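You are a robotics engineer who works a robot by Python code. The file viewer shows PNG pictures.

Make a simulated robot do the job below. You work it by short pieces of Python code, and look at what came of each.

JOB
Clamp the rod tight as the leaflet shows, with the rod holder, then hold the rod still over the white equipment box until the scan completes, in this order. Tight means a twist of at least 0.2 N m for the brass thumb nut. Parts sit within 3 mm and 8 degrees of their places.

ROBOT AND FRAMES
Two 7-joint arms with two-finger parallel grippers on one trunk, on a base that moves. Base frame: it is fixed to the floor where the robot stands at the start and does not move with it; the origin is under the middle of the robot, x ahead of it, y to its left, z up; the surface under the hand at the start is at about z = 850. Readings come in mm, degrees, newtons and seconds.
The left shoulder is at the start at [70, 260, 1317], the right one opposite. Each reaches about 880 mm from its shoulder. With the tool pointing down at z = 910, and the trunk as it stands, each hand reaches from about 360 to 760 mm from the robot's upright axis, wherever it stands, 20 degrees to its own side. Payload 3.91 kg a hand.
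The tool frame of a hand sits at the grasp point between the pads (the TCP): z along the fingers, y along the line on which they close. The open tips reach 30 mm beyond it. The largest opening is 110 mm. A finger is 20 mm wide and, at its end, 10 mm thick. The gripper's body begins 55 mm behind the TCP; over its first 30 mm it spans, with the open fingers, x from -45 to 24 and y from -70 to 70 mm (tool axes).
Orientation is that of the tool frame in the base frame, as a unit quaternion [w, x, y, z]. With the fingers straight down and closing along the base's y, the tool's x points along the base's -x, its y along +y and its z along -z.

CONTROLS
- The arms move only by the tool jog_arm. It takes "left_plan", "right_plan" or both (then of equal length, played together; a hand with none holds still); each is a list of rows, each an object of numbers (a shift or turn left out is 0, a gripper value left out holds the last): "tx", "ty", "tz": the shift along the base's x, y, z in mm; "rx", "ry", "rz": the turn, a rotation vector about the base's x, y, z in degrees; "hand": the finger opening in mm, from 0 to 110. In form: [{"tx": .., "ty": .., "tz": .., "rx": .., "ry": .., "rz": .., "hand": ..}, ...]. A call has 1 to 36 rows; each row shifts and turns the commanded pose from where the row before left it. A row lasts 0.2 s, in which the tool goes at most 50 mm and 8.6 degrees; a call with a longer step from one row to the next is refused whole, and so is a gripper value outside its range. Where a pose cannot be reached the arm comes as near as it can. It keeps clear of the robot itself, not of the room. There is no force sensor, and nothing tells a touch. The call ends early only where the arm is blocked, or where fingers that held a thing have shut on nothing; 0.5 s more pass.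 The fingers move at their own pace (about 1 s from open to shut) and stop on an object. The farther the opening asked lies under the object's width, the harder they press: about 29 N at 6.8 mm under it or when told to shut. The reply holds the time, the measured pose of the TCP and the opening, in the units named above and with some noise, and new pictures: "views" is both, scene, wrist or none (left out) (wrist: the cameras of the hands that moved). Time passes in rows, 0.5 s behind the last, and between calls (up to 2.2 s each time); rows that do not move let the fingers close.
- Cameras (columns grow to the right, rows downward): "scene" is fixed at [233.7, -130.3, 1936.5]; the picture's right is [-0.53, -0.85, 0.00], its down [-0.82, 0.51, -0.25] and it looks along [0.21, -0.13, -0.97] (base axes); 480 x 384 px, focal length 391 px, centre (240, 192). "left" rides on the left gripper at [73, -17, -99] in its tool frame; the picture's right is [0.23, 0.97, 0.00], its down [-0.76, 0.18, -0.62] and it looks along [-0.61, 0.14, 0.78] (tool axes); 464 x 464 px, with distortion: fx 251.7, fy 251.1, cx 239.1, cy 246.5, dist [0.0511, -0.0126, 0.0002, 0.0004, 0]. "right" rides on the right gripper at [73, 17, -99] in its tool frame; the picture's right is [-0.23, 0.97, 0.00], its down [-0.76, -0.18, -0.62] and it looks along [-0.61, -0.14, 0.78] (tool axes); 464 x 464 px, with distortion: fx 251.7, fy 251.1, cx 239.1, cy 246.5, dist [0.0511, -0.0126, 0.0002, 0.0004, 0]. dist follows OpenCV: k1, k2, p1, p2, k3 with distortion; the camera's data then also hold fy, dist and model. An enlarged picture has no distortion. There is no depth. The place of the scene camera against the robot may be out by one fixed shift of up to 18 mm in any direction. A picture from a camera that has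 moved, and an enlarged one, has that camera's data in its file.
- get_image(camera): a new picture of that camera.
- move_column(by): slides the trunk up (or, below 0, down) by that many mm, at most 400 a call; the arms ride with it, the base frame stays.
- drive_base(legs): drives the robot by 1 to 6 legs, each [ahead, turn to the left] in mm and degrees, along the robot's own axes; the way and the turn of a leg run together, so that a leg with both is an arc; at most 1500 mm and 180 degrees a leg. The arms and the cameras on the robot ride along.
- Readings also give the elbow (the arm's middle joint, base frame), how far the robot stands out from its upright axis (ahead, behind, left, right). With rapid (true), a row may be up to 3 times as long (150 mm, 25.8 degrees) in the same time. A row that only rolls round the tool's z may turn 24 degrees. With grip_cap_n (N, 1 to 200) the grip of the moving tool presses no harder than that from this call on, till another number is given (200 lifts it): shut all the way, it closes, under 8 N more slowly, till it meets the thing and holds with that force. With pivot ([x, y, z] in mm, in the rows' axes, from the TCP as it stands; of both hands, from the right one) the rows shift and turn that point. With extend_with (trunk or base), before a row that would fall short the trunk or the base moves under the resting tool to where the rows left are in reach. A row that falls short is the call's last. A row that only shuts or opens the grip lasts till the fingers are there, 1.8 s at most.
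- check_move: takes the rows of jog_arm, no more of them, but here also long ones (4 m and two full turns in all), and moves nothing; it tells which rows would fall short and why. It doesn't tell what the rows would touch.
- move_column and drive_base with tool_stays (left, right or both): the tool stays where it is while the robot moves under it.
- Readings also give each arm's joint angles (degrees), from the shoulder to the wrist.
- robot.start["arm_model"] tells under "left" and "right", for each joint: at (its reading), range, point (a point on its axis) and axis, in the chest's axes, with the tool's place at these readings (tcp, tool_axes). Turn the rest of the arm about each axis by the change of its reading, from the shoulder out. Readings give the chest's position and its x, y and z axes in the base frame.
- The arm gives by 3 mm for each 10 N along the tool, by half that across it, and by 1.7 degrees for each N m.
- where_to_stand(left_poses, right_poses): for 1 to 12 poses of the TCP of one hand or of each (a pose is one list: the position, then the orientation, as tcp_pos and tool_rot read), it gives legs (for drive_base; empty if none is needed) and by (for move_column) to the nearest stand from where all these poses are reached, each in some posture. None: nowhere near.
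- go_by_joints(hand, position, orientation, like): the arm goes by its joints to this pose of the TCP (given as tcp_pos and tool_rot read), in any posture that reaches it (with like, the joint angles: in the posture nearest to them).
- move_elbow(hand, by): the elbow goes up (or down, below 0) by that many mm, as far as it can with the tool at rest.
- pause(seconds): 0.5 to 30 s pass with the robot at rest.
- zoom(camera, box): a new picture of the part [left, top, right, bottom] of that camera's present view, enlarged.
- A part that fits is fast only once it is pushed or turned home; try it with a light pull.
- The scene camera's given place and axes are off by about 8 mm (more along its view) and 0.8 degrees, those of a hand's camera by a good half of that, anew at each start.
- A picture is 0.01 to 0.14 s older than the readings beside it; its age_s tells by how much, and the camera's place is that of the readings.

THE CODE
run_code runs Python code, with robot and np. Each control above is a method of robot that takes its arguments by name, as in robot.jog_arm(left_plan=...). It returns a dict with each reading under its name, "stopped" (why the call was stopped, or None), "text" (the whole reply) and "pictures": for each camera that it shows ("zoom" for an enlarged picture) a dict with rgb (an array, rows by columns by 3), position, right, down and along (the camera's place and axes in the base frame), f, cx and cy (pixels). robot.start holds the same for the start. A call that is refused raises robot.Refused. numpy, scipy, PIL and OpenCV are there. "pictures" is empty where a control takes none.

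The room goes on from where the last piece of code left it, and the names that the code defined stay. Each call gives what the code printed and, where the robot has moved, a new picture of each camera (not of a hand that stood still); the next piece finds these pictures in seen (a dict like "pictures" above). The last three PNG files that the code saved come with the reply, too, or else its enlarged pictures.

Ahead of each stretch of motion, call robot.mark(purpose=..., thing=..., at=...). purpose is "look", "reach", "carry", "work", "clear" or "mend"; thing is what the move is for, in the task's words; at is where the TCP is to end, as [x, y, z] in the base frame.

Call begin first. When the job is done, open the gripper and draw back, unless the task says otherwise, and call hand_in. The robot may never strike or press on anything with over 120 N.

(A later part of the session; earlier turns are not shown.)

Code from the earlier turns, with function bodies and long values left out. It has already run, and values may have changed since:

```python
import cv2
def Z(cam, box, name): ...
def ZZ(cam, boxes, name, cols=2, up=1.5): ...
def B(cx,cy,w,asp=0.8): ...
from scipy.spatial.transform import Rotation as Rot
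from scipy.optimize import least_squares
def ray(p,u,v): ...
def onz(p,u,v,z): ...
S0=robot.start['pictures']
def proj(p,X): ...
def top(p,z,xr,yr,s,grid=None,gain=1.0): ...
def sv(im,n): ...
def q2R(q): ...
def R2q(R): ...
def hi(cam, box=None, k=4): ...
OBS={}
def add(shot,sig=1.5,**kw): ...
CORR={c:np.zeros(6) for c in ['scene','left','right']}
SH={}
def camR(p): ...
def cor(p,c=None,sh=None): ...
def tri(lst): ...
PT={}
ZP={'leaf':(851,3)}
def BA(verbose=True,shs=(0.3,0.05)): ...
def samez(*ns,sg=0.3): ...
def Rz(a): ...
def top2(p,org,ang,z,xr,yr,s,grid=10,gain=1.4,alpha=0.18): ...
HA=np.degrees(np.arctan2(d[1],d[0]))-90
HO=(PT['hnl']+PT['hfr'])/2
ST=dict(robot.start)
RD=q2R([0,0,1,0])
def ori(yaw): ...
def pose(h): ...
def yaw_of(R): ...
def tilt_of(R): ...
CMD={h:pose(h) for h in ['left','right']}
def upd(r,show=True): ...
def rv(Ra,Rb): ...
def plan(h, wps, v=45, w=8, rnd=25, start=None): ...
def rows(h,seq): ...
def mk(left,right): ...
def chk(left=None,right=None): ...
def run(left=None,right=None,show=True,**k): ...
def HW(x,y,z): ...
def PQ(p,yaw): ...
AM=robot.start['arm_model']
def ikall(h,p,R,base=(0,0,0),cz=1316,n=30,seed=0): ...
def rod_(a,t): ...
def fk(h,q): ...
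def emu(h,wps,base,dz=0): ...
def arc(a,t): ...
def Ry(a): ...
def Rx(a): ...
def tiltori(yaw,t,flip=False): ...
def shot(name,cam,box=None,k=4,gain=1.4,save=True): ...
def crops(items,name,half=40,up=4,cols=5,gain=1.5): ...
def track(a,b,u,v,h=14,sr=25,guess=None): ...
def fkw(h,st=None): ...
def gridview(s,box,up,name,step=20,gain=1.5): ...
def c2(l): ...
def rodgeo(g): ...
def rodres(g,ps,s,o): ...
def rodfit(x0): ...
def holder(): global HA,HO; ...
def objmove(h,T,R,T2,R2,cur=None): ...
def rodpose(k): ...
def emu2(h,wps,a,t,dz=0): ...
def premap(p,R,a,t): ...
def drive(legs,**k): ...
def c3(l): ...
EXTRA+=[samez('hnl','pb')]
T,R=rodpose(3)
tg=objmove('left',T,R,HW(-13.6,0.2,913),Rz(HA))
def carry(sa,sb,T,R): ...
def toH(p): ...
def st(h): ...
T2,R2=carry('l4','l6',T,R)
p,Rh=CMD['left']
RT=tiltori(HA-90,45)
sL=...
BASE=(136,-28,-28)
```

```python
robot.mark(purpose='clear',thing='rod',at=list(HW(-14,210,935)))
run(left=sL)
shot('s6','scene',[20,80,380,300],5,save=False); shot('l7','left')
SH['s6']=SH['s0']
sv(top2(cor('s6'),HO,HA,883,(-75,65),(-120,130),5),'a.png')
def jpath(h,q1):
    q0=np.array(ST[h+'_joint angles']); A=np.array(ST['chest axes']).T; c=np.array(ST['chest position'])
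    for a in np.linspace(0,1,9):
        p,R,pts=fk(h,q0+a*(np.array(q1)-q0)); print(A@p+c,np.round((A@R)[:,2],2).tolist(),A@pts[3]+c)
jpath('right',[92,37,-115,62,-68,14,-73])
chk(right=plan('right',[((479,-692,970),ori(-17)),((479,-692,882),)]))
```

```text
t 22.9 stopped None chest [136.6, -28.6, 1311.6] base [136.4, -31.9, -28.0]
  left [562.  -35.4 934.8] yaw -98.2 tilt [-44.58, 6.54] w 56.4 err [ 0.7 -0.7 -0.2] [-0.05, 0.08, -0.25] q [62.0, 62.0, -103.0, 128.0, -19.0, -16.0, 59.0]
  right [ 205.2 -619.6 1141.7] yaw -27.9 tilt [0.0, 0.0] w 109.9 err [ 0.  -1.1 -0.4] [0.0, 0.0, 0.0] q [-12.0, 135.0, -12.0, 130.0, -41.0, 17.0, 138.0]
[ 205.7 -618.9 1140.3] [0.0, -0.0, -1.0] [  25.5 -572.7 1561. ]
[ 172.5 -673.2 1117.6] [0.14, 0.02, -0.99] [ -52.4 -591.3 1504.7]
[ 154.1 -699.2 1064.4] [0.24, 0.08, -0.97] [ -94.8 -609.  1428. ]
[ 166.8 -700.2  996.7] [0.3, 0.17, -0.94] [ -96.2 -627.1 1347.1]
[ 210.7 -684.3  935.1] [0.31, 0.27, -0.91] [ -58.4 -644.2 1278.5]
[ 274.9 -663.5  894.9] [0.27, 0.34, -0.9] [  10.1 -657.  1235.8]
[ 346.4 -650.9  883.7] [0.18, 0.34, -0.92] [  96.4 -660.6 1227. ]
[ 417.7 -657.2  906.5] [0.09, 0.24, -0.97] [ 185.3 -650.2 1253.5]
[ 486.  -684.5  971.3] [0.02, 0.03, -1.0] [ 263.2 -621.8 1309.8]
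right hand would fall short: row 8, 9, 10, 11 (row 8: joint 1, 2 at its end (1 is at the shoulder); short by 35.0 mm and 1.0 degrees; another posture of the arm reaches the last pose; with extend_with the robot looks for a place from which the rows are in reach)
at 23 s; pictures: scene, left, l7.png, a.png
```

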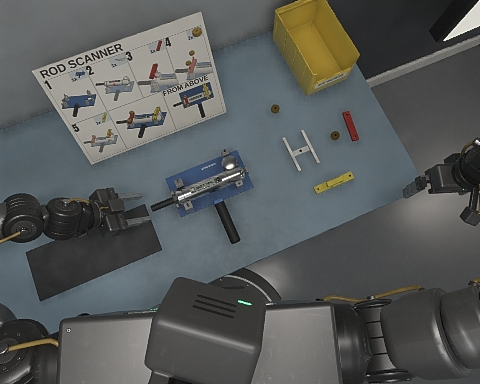

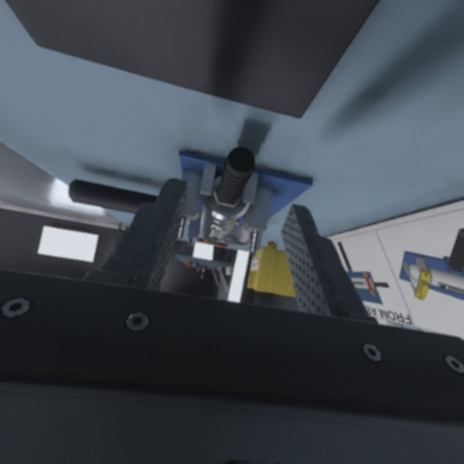

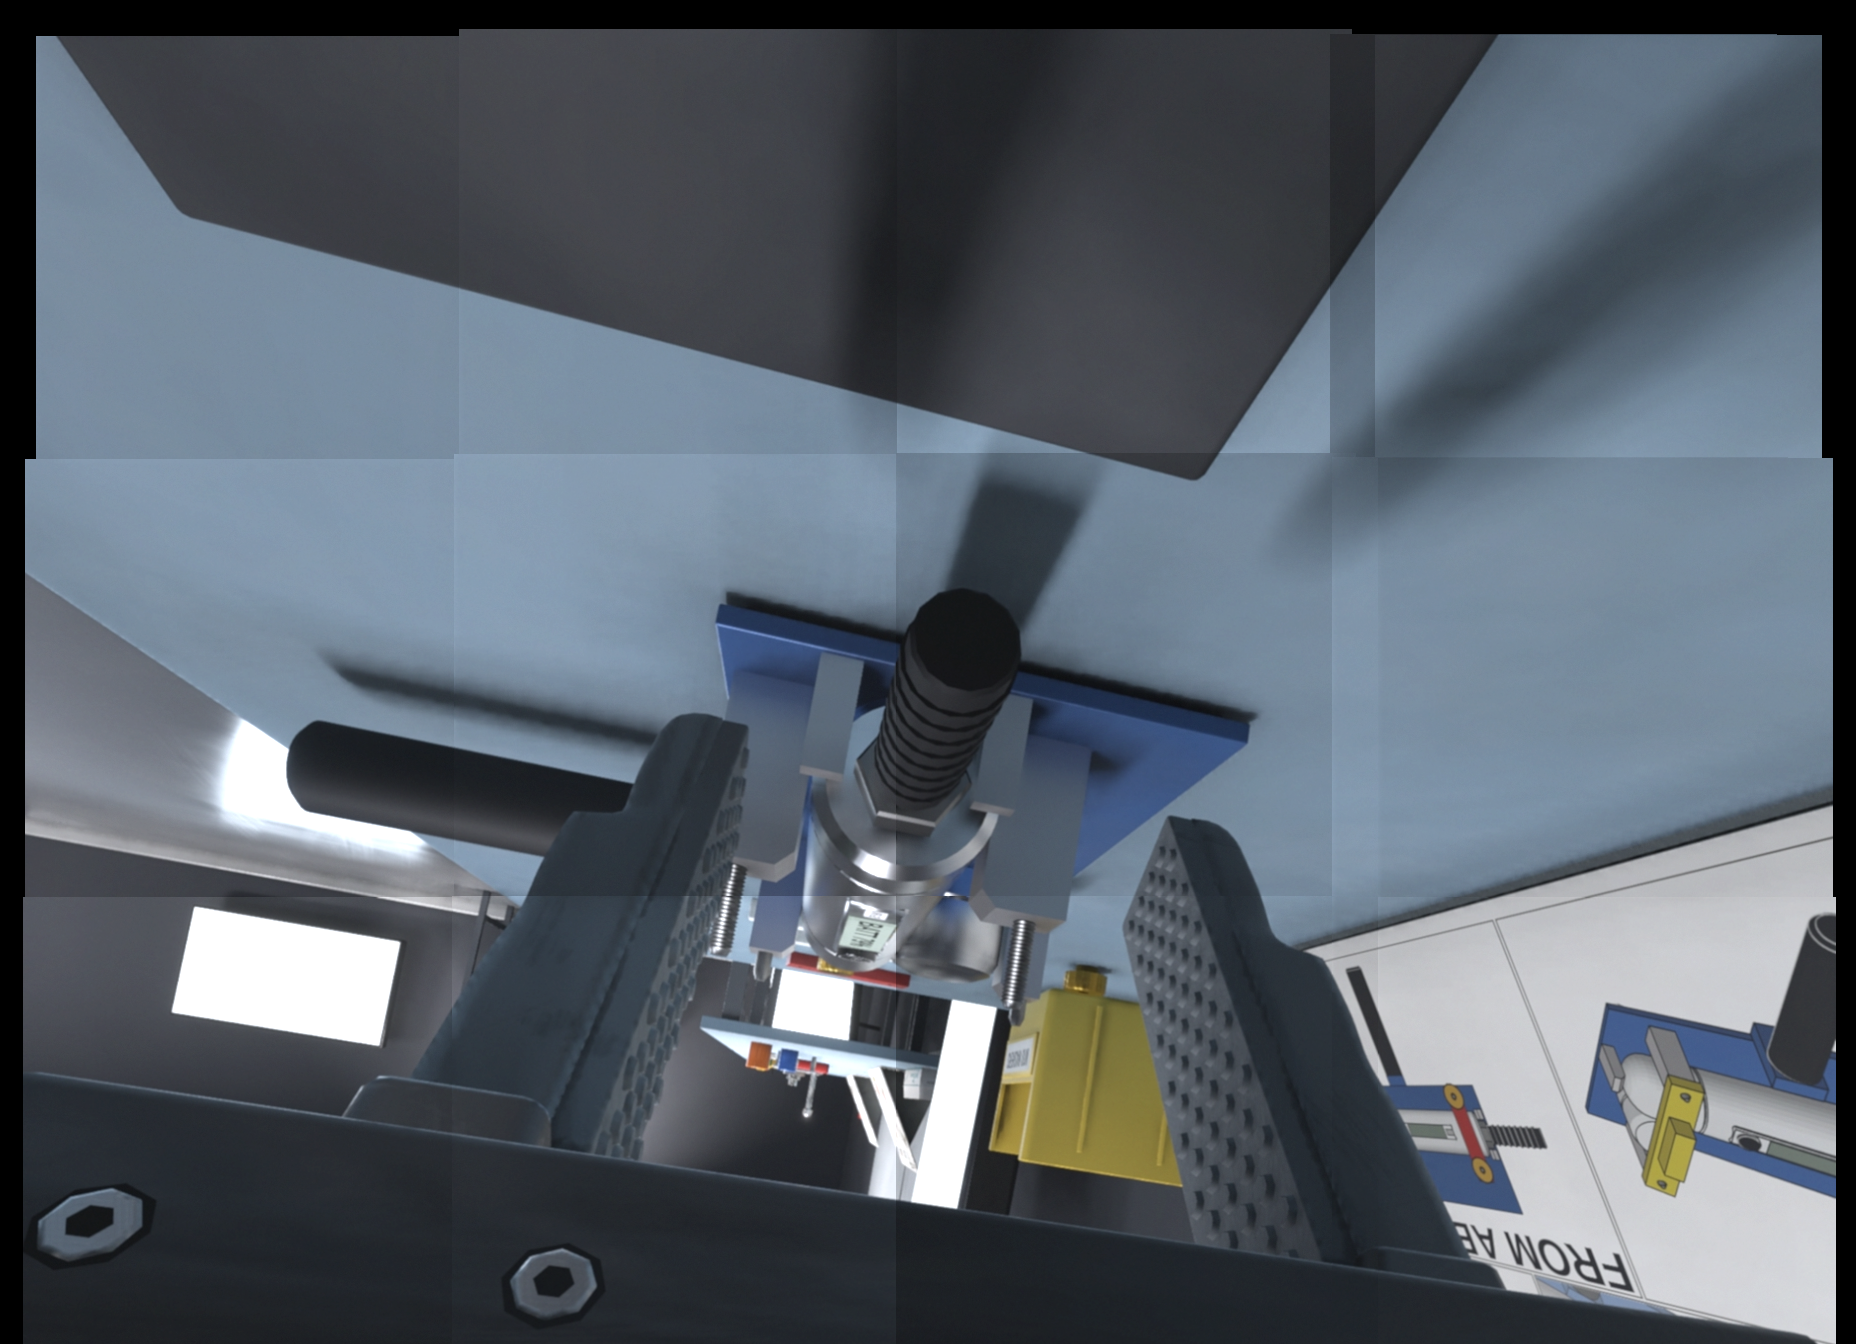

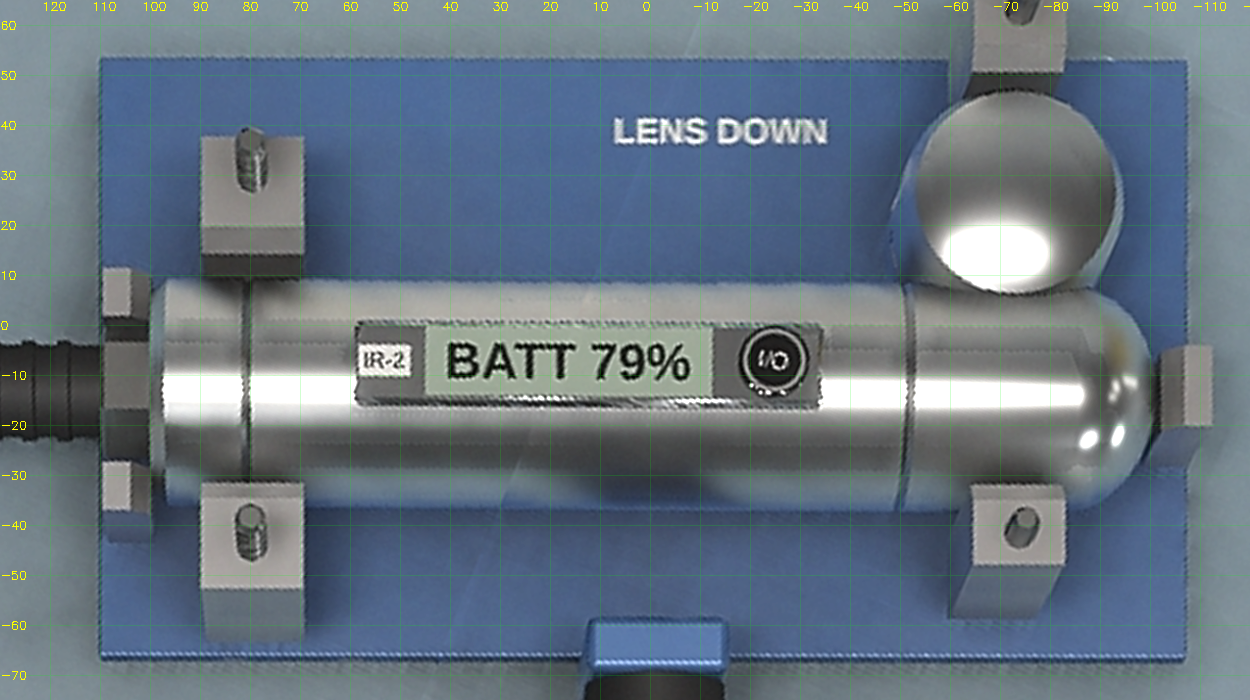

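```python
def ZR(cam,boxes,name,up=1.5,rot=True):
    ims=[]
    for b in boxes:
        im=robot.zoom(camera=cam,box=b)['pictures']['zoom']['rgb']
        im=cv2.resize(im,None,fx=up,fy=up,interpolation=cv2.INTER_CUBIC)
        ims.append(im[::-1,::-1] if rot else im)
    sv(np.clip(np.hstack(ims)*1.3,0,255).astype(np.uint8),name)
ZR('left',[[170,230,250,310],[205,250,245,290]],'a.png')
shot('l7z','left',[165,200,280,270],6,save=False); gridview('l7z',[0,0,690,420],2,'b.png')
```

```text
at 23 s; pictures: a.png, b.png
```

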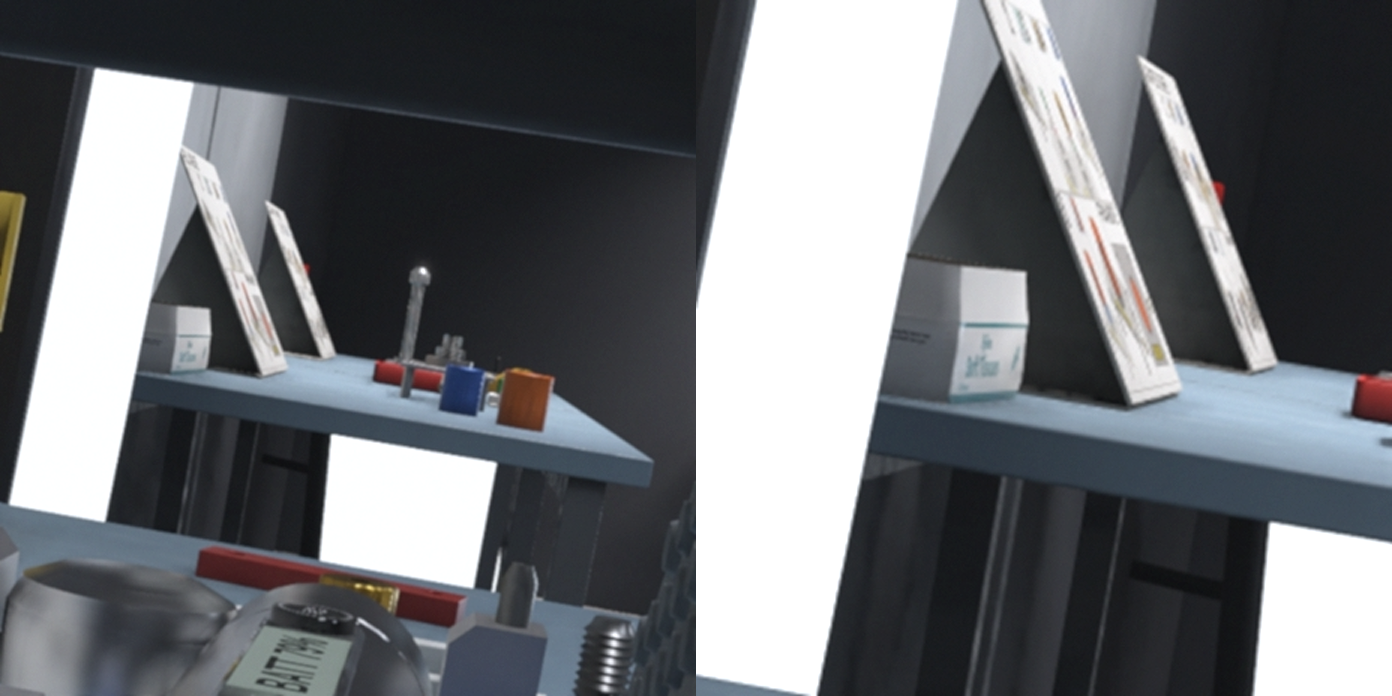

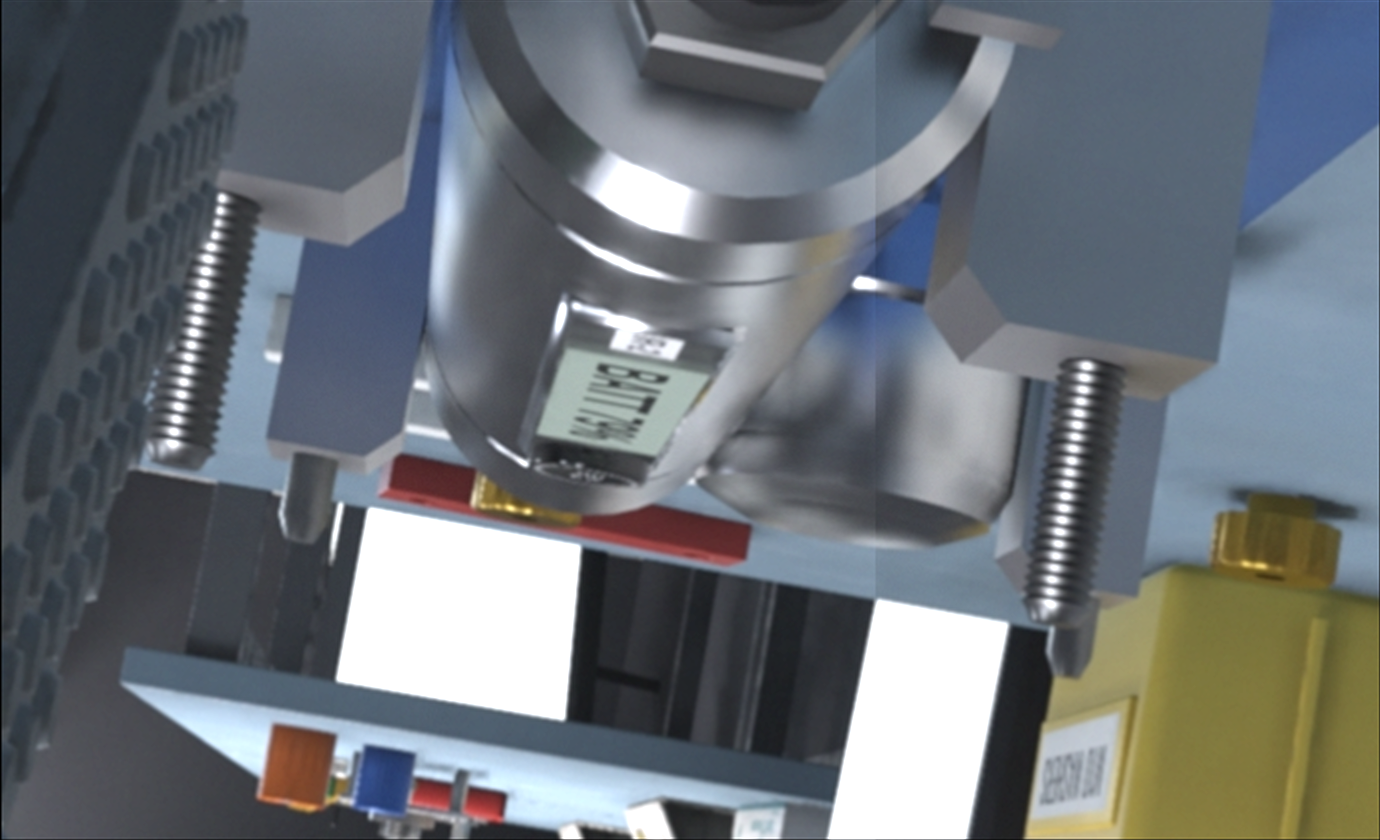

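```python
def ik(h,p,R,q0):
    A=np.array(ST['chest axes']).T; c=np.array(ST['chest position']); pc=A.T@(np.array(p)-c); Rc=A.T@R
    lo,hi_=np.array(AM[h]['range']).T; q0=np.clip(q0,lo+1,hi_-1)
    def f(q):
        a,b,_=fk(h,q); return np.concatenate([a-pc,rv(b,Rc)*5,(q-q0)*0.02])
    s=least_squares(f,q0,bounds=(lo,hi_)); return s.x,np.abs(s.fun[:6]).max()
def gbj(h,p,R,like):
    r=robot.go_by_joints(hand=h,position=[float(a) for a in p],orientation=[float(a) for a in R2q(R)],like=[float(a) for a in like])
    CMD[h]=(np.array(p,float),R); upd(r); 
    if r['stopped']: print(r['text'])
    return r
q,e=ik('right',(479,-692,1010),ori(163),[98,37,-115,66,-68,14,-73]); print(q,e); jpath('right',q)
robot.mark(purpose='reach',thing='red clamp bar',at=[479,-692,882])
try:
    gbj('right',(479,-692,1010),ori(163),q)
    shot('r4','right')
except robot.Refused as ex: print(ex)
```

```text
[  97.3   37.5 -117.4   64.4  -71.5   15.   -72.9] 0.0005735331511414062
[ 205.7 -618.9 1140.3] [0.0, -0.0, -1.0] [  25.5 -572.7 1561. ]
[ 170.4 -671.9 1119. ] [0.14, 0.02, -0.99] [ -54.4 -590.1 1505.2]
[ 152.1 -695.7 1066.8] [0.23, 0.08, -0.97] [ -97.4 -607.5 1428.4]
[ 166.7 -694.9 1001.4] [0.29, 0.18, -0.94] [ -98.  -626.1 1347.9]
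[ 212.9 -678.6  943.8] [0.3, 0.29, -0.91] [ -58.4 -644.5 1281.2]
[ 278.1 -659.   909.3] [0.25, 0.36, -0.9] [  11.9 -658.7 1242.7]
[ 348.6 -649.6  904.9] [0.16, 0.35, -0.92] [  98.5 -663.3 1240.3]
[ 416.7 -660.4  935.7] [0.06, 0.23, -0.97] [ 185.6 -652.8 1274.3]
[ 479.  -692.1 1010. ] [-0.0, -0.0, -1.0] [ 258.9 -623.1 1338. ]
t 27.2 stopped None chest [136.8, -28.0, 1315.0] base [136.4, -31.9, -28.0]
  left [562.  -35.3 934.7] yaw -98.3 tilt [-44.61, 6.64] w 56.4 err [ 0.7 -0.6 -0.3] [-0.09, 0.13, -0.34] q [62.0, 62.0, -103.0, 127.0, -19.0, -16.0, 59.0]
  right [ 478.5 -692.1 1010. ] yaw 163.0 tilt [-0.23, 0.03] w 109.9 err [-0.5 -0.1  0. ] [-0.23, 0.03, -0.02] q [96.0, 38.0, -116.0, 64.0, -72.0, 14.0, -73.0]
at 27 s; pictures: scene, right, r4.png
```

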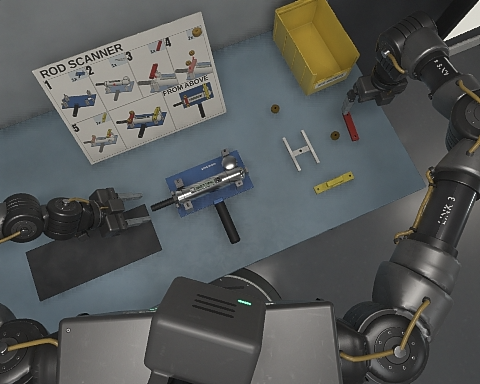

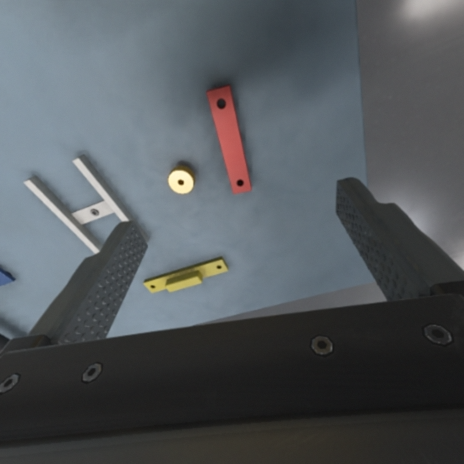

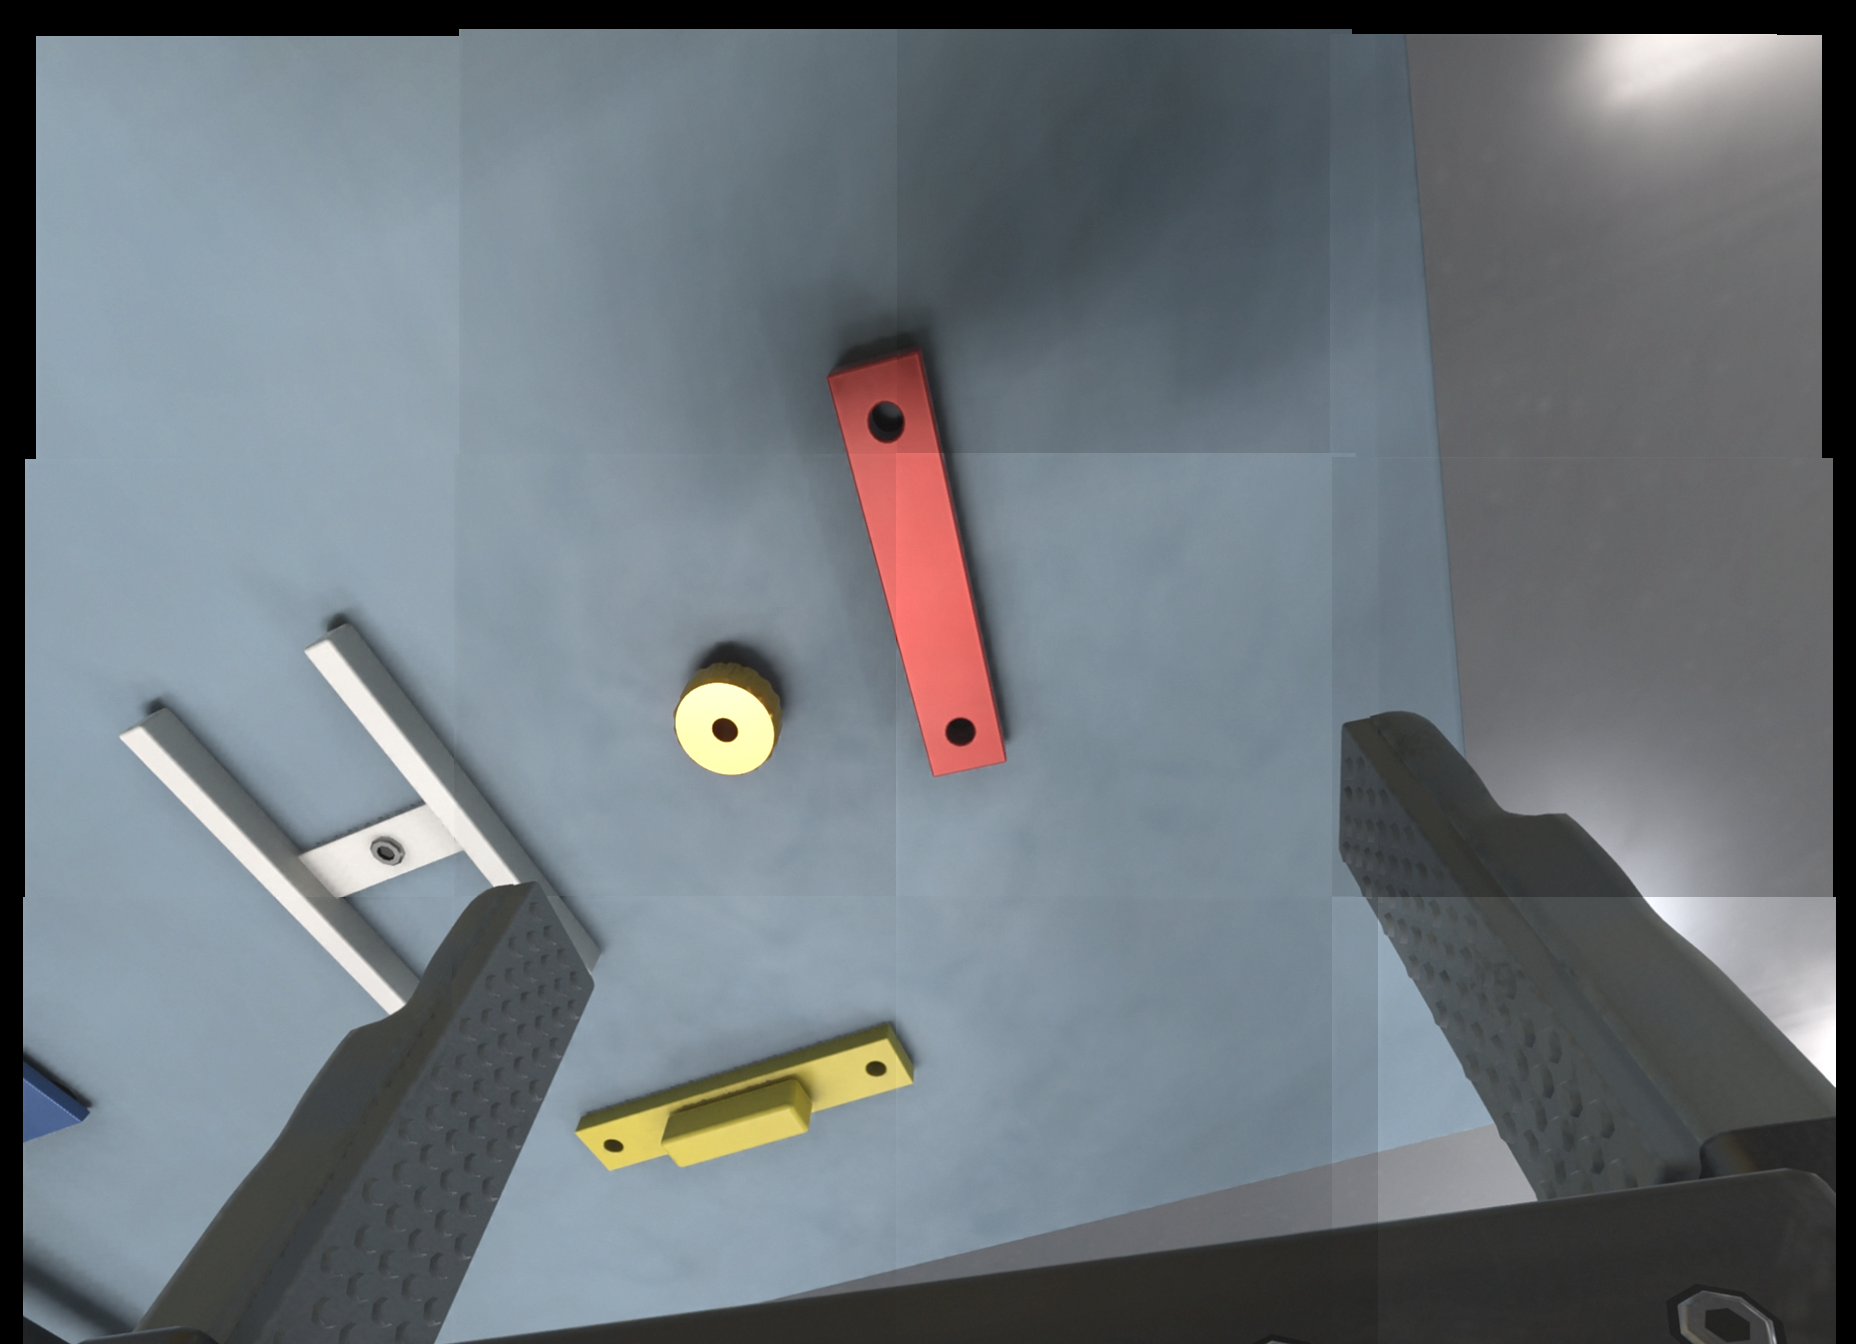

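```python
add('r4',1.2,rf=(886,421.5),rn=(960.5,731.5),n2=(725,730),yl=(613.5,1145.5),yr=(876,1068.5),H=(386,852),hnr=(81,1120),Hfl=(126,734),Hfr=(312,648))
add('l7',1.2,hnl=(717,622),hfl=(1248,741),sn=(719.3,954),sf=(1012,1007),pn=(760.7,979.3),pf=(1016,1024),n1=(1083.5,993))
add('s0',0.8,sn=(837.5,619.2),sf=(787.5,498.3),pn=(1097.5,512.5),pf=(1023.7,349.6))
EXTRA+=[samez('sn','sf'),samez('pn','pf'),samez('rn','rf'),samez('yl','yr')]
ZP.clear()
BA(shs=(0.7,0.1)); holder()
print([toH(PT[n]) for n in ['sn','sf','pn','pf']],np.linalg.norm(PT['sn']-PT['sf']),np.linalg.norm(PT['rn']-PT['rf']),np.linalg.norm(PT['pn']-PT['pf']),np.linalg.norm(PT['yl']-PT['yr']))
q=cor('r4'); print(st('right')[0])
for z in (980,983,986):
    c=[onz(q,*uv,z) for uv in [(537,882),(1343,722),(1340,856),(595,987)]]; print(c, np.linalg.norm(c[0]-c[1]),np.linalg.norm(c[2]-c[3]),np.mean(c,0))
shot('s7','scene',[20,80,380,300],5,save=False)
print([np.round(np.array(track('s6','s7',*OBS[('s0',n)][:2],h=18,sr=8))-[*OBS[('s0',n)][:2],0],2).tolist() for n in ['n1','n2','rf','yl','hnl']])
```

```text
l0 rms 0.7 [] [0.02, -0.12, -0.24, 0.02, 0.01, 0.02]
l1 rms 0.3 [] [0.37, 0.67, 0.18, -0.05, 0.02, 0.0]
l3 rms 0.6 [] [-0.61, -0.79, -0.18, 0.06, -0.04, -0.02]
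l4 rms 0.3 [] [-0.19, 0.15, 0.06, -0.03, -0.01, -0.03]
l7 rms 0.3 [] [0.4, 0.16, 0.3, 0.01, 0.03, 0.03]
r0 rms 0.4 [] [0.25, -0.06, -0.22, 0.02, 0.03, -0.0]
r2 rms 0.5 [] [0.04, 0.07, -0.23, -0.01, 0.02, -0.06]
r3 rms 0.3 [] [-0.11, -0.04, 0.13, 0.0, -0.03, 0.01]
r4 rms 0.2 [] [-0.06, -0.11, 0.49, -0.02, 0.02, 0.01]
s0 rms 0.6 [('Hnr', [0.7, 2.6])] [0.01, -0.02, 0.03, 0.01, 0.02, -0.02]
scene [3.17, -7.48, 15.01, 0.49, 0.69, -0.7] [4.81, 4.73, 2.58, 0.26, 0.25, 0.13]
left [0.42, 2.14, 4.57, 0.2, 0.09, 0.14] [0.71, 1.58, 1.23, 0.14, 0.13, 0.12]
right [2.24, -2.78, 5.59, -0.06, 0.52, -0.48] [0.8, 1.44, 1.74, 0.14, 0.12, 0.11]
H [ 492.3 -518.5  857.2] [0.6 0.6 1.8]
Hfl [ 550.1 -496.4  865.4] [0.6 0.7 1.7]
Hfr [ 541.7 -555.3  865.4] [0.6 0.7 1.7]
Hnl [ 442.5 -481.   865.3] [0.7 0.6 1.7]
Hnr [ 433.8 -540.   865.3] [0.7 0.6 1.8]
d1 [523.   74.9 903.9] [0.7 0.7 2. ]
d2 [509.9  76.8 904.3] [0.7 0.7 2. ]
d3 [518.5 132.1 904.4] [0.7 0.9 2. ]
d4 [531.9 130.6 904.1] [0.7 0.9 2. ]
hfl [ 620.7 -141.8  859.9] [0.6 0.8 1.6]
hfr [ 590.8 -360.2  860. ] [0.9 0.8 1.6]
hnl [ 500.  -125.   859.9] [0.6 0.7 1.6]
hnr [ 470.3 -344.1  859.9] [0.6 0.7 1.6]
io [514.7  64.1 905.9] [0.7 0.8 2.1]
ir [526.2 138.6 904.6] [0.8 1.  2.1]
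leaf [ 709.1 -397.6  857.4] [1.7 1.  2.7]
leafl [766.7  16.6 860.1] [1.4 1.2 2.4]
mfl [633.7 277.6 857.7] [1.5 1.7 2.4]
mfr [586.4 -57.8 857.7] [1.3 0.9 2.3]
mnr [449.9 -38.3 857.7] [0.9 0.8 2.4]
n1 [ 640.5 -525.6  869.4] [0.9 0.8 1.8]
n2 [ 477.7 -629.5  869.4] [0.6 0.6 1.8]
pb [ 481.7 -314.7  860. ] [0.6 0.7 1.6]
pf [ 589.1 -320.5  915.5] [0.6 0.8 1.8]
pn [ 488.2 -306.5  915.6] [0.6 0.8 1.8]
pt [ 481.6 -314.6  903.6] [0.6 0.7 2.1]
rf [ 514.6 -699.2  863.1] [0.7 0.7 1.8]
rn [ 446.  -678.7  863.1] [0.6 0.7 1.8]
sf [ 577.7 -167.9  926.7] [0.5 0.8 1.7]
sn [ 506.3 -157.8  926.7] [0.5 0.7 1.7]
yl [ 369.9 -495.3  860.7] [0.5 0.6 1.8]
yr [ 355.6 -595.9  860.7] [0.6 0.6 1.8]
-7.757116153848585 [ 545.4 -242.8  859.9]
[array([-50.2,  78.9, 926.7]), array([ 21.9,  78.5, 926.7]), array([-48.1, -70.8, 915.6]), array([ 53.7, -71.2, 915.5])] 72.11359925809187 71.58075356040243 101.78785828097469 101.59291178968198
[ 479.6 -692.2 1011.3]
[array([ 502.7, -639.1,  980. ]), array([ 469.1, -748. ,  980. ]), array([ 449.3, -741.8,  980. ]), array([ 483.7, -633. ,  980. ])] 113.87664909628884 114.095359407016 [ 476.2 -690.5  980. ]
[array([ 503.7, -641.4,  983. ]), array([ 470.9, -747.5,  983. ]), array([ 451.6, -741.6,  983. ]), array([ 485.2, -635.4,  983. ])] 111.11818174107859 111.33159416802397 [ 477.8 -691.5  983. ]
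[array([ 504.6, -643.6,  986. ]), array([ 472.7, -747.1,  986. ]), array([ 453.8, -741.3,  986. ]), array([ 486.6, -637.8,  986. ])] 108.35971438586856 108.56782892903172 [ 479.4 -692.4  986. ]
[[-0.01, 0.03, 1.0], [0.02, -0.01, 0.99], [1.25, 2.59, 0.57], [0.0, -0.0, 1.0], [0.0, 0.0, 1.0]]
at 27 s; pictures: 388_zoom.png, 389_zoom.png, 390_zoom.png
```

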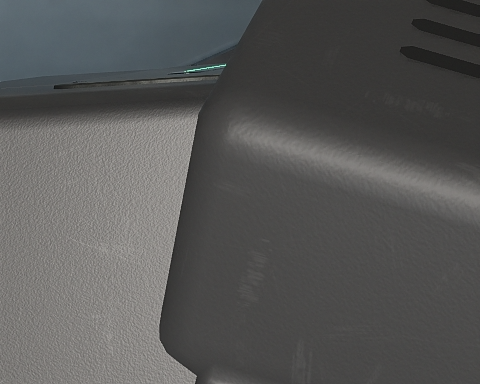

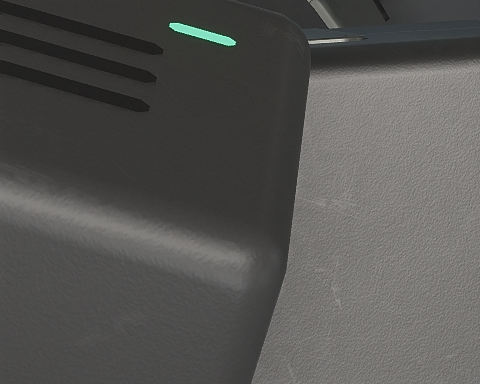

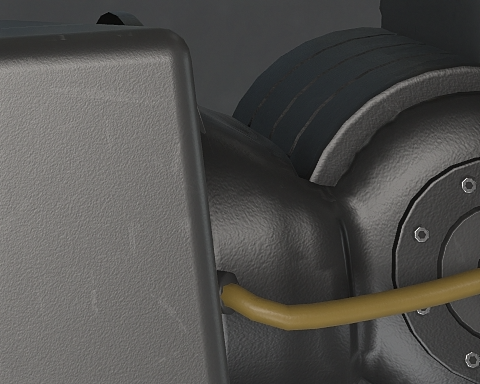

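```python
robot.mark(purpose='reach',thing='red clamp bar',at=[481,-689,882])
run(right=plan('right',[((480.8,-689.2,882),ori(163.4),34)],v=22))
print(st('right')[0])
shot('r5','right',[112,40,340,320],4)
```

```text
t 29.1 stopped None chest [136.7, -28.1, 1315.0] base [136.4, -31.9, -28.0]
  left [561.9 -35.3 934.8] yaw -98.3 tilt [-44.61, 6.64] w 56.4 err [ 0.6 -0.6 -0.2] [-0.09, 0.13, -0.34] q [62.0, 62.0, -103.0, 127.0, -19.0, -16.0, 59.0]
  right [ 480.4 -689.1  882.3] yaw 163.6 tilt [-0.24, -0.08] w 33.6 err [-0.4  0.1  0.3] [-0.24, -0.08, 0.16] q [82.0, 32.0, -117.0, 52.0, -60.0, 13.0, -76.0]
[ 481.  -689.8  881.2]
at 29 s; pictures: scene, right, r5.png
```

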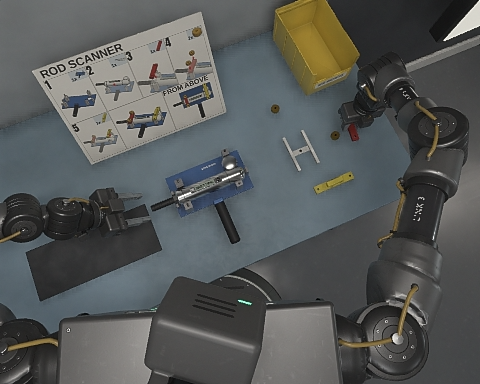

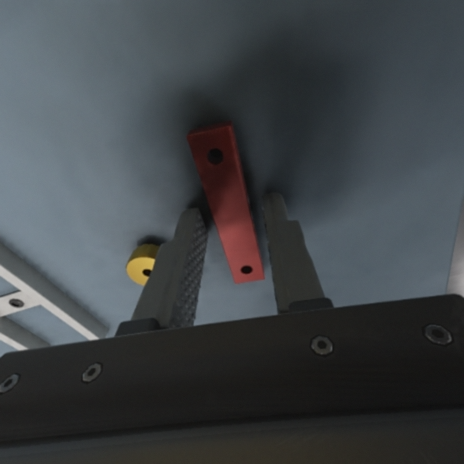

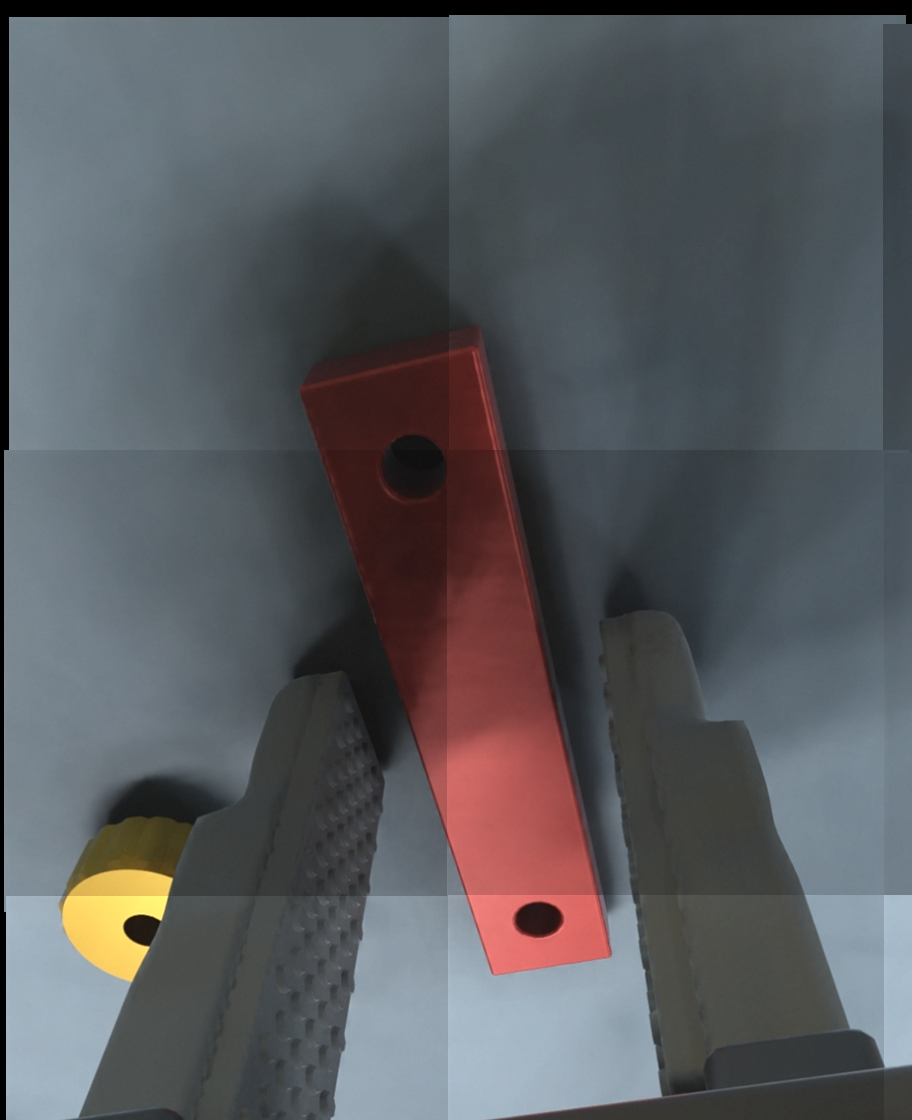

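```python
add('r5',1.5,rf=(413,469),rn=(539,920),n2=(143,930.5))
BA(verbose=False,shs=(0.7,0.1)); holder(); print(CORR['right'],SH['r5'],PT['rf'],PT['rn'],PT['n2'],PT['sn'],PT['sf'])
p,Rh=CMD['right']
run(right=[(p,Rh,0)],grip_cap_n=20)
shot('r6','right',[112,40,340,320],4,save=False)
SC=(PT['sn']+PT['sf'])/2; d=PT['sf']-PT['sn']; SA=np.degrees(np.arctan2(d[1],d[0])); print(SC,SA)
s=plan('right',[((482,-680,960),),((535,-230,990),ori(180+SA)),((SC[0]+0.5,SC[1],985),),((SC[0]+0.5,SC[1],964),)])
c=chk(right=s+[(s[-1][0]-[0,0,35],s[-1][1],None)])
if 'every row' in c['text']:
    robot.mark(purpose='carry',thing='red clamp bar',at=[SC[0],SC[1],933])
    run(right=s); print(st('right')[0])
    shot('r7','right',[112,40,340,320],4); shot('l8z','left',[165,200,310,300],6,save=False); gridview('l8z',[0,0,870,600],1.5,'b.png')
```

```text
-7.7363142954330755 [ 545.5 -242.7  860. ]
[ 2.3 -2.   4.8 -0.   0.5 -0.5] [-0.2  0.7 -0.4 -0.  -0.  -0. ] [ 514.7 -699.6  863.2] [ 446.1 -679.2  863.1] [ 478.  -629.8  869.2] [ 506.4 -157.6  926.7] [ 577.8 -167.8  926.7]
t 30.8 stopped None chest [136.6, -28.1, 1315.0] base [136.4, -31.9, -28.0]
  left [561.8 -35.3 934.8] yaw -98.3 tilt [-44.61, 6.64] w 56.4 err [ 0.5 -0.6 -0.2] [-0.09, 0.13, -0.34] q [62.0, 62.0, -103.0, 127.0, -19.0, -16.0, 59.0]
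  right [ 480.7 -689.3  882.1] yaw 163.6 tilt [-0.24, -0.08] w 19.1 err [-0.1 -0.1  0.1] [-0.24, -0.08, 0.16] q [82.0, 32.0, -117.0, 52.0, -60.0, 13.0, -76.0]
[ 542.1 -162.7  926.7] -8.075672795336812
every row is in reach
t 34.2 stopped None chest [135.8, -28.8, 1315.4] base [136.4, -31.9, -28.0]
  left [561.9 -35.8 934.9] yaw -98.3 tilt [-44.61, 6.64] w 56.4 err [ 0.6 -1.1 -0.1] [-0.09, 0.13, -0.34] q [62.0, 62.0, -103.0, 127.0, -19.0, -16.0, 59.0]
  right [ 542.1 -163.8  963.1] yaw 171.9 tilt [0.2, -0.36] w 19.1 err [-0.5 -1.1 -0.9] [0.2, -0.36, -0.07] q [92.0, -13.0, -111.0, 90.0, -68.0, 2.0, -7.0]
[ 541.9 -164.2  963.6]
at 34 s; pictures: scene, right, r7.png, b.png
```

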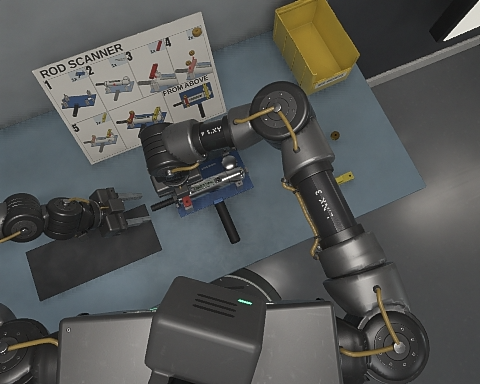

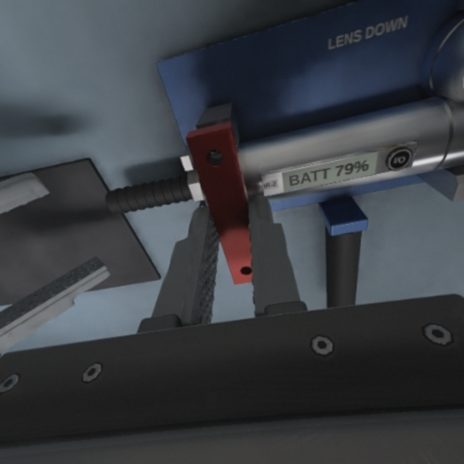

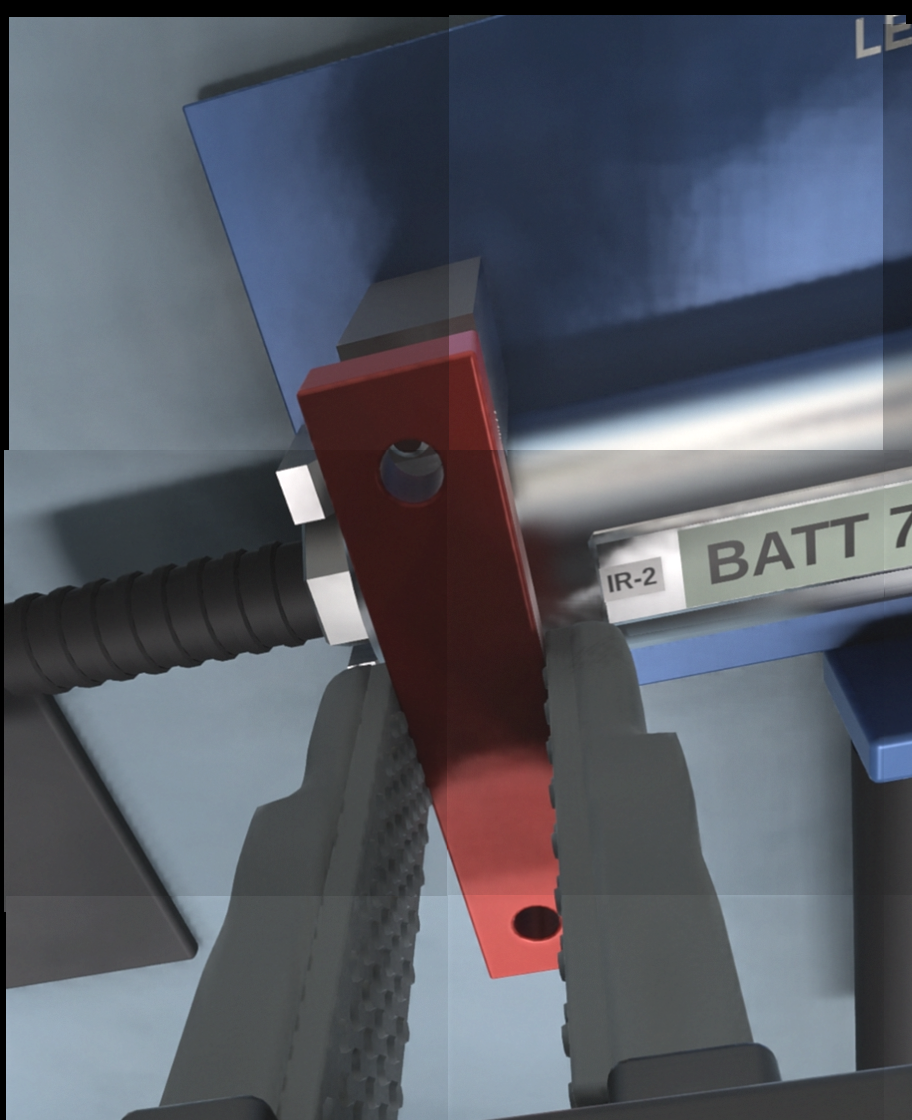

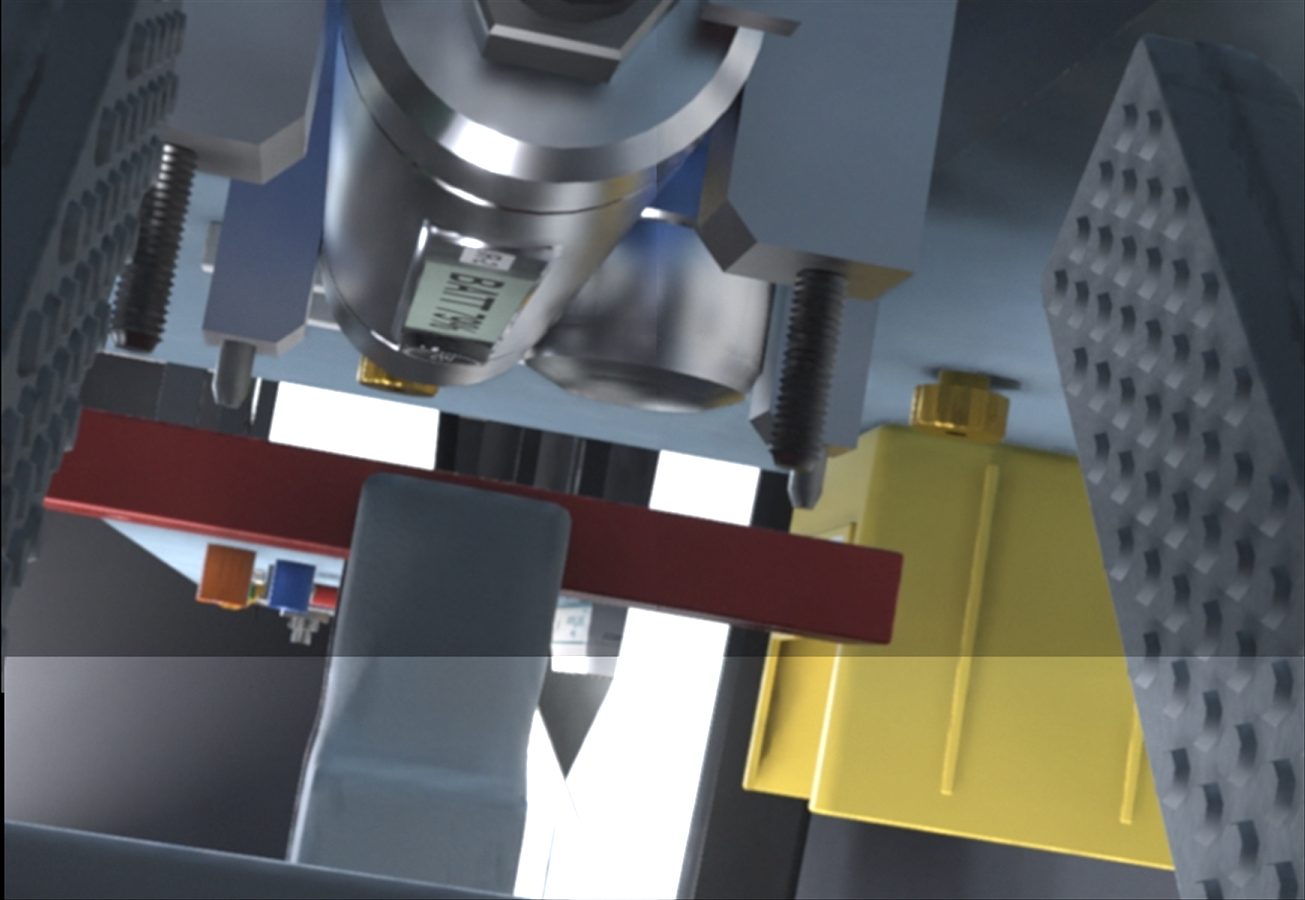

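```python
shot('s8','scene',[150,170,226,230],6,save=False); SH['s8']=SH['s0']
a=gridview('s8',[100,120,340,300],4,None)
b=gridview('s6',[820,500,1060,680],4,None)
sv(np.hstack([a,b]),'a.png')
shot('r7f','right')
```

```text
at 34 s; pictures: a.png, r7f.png
```

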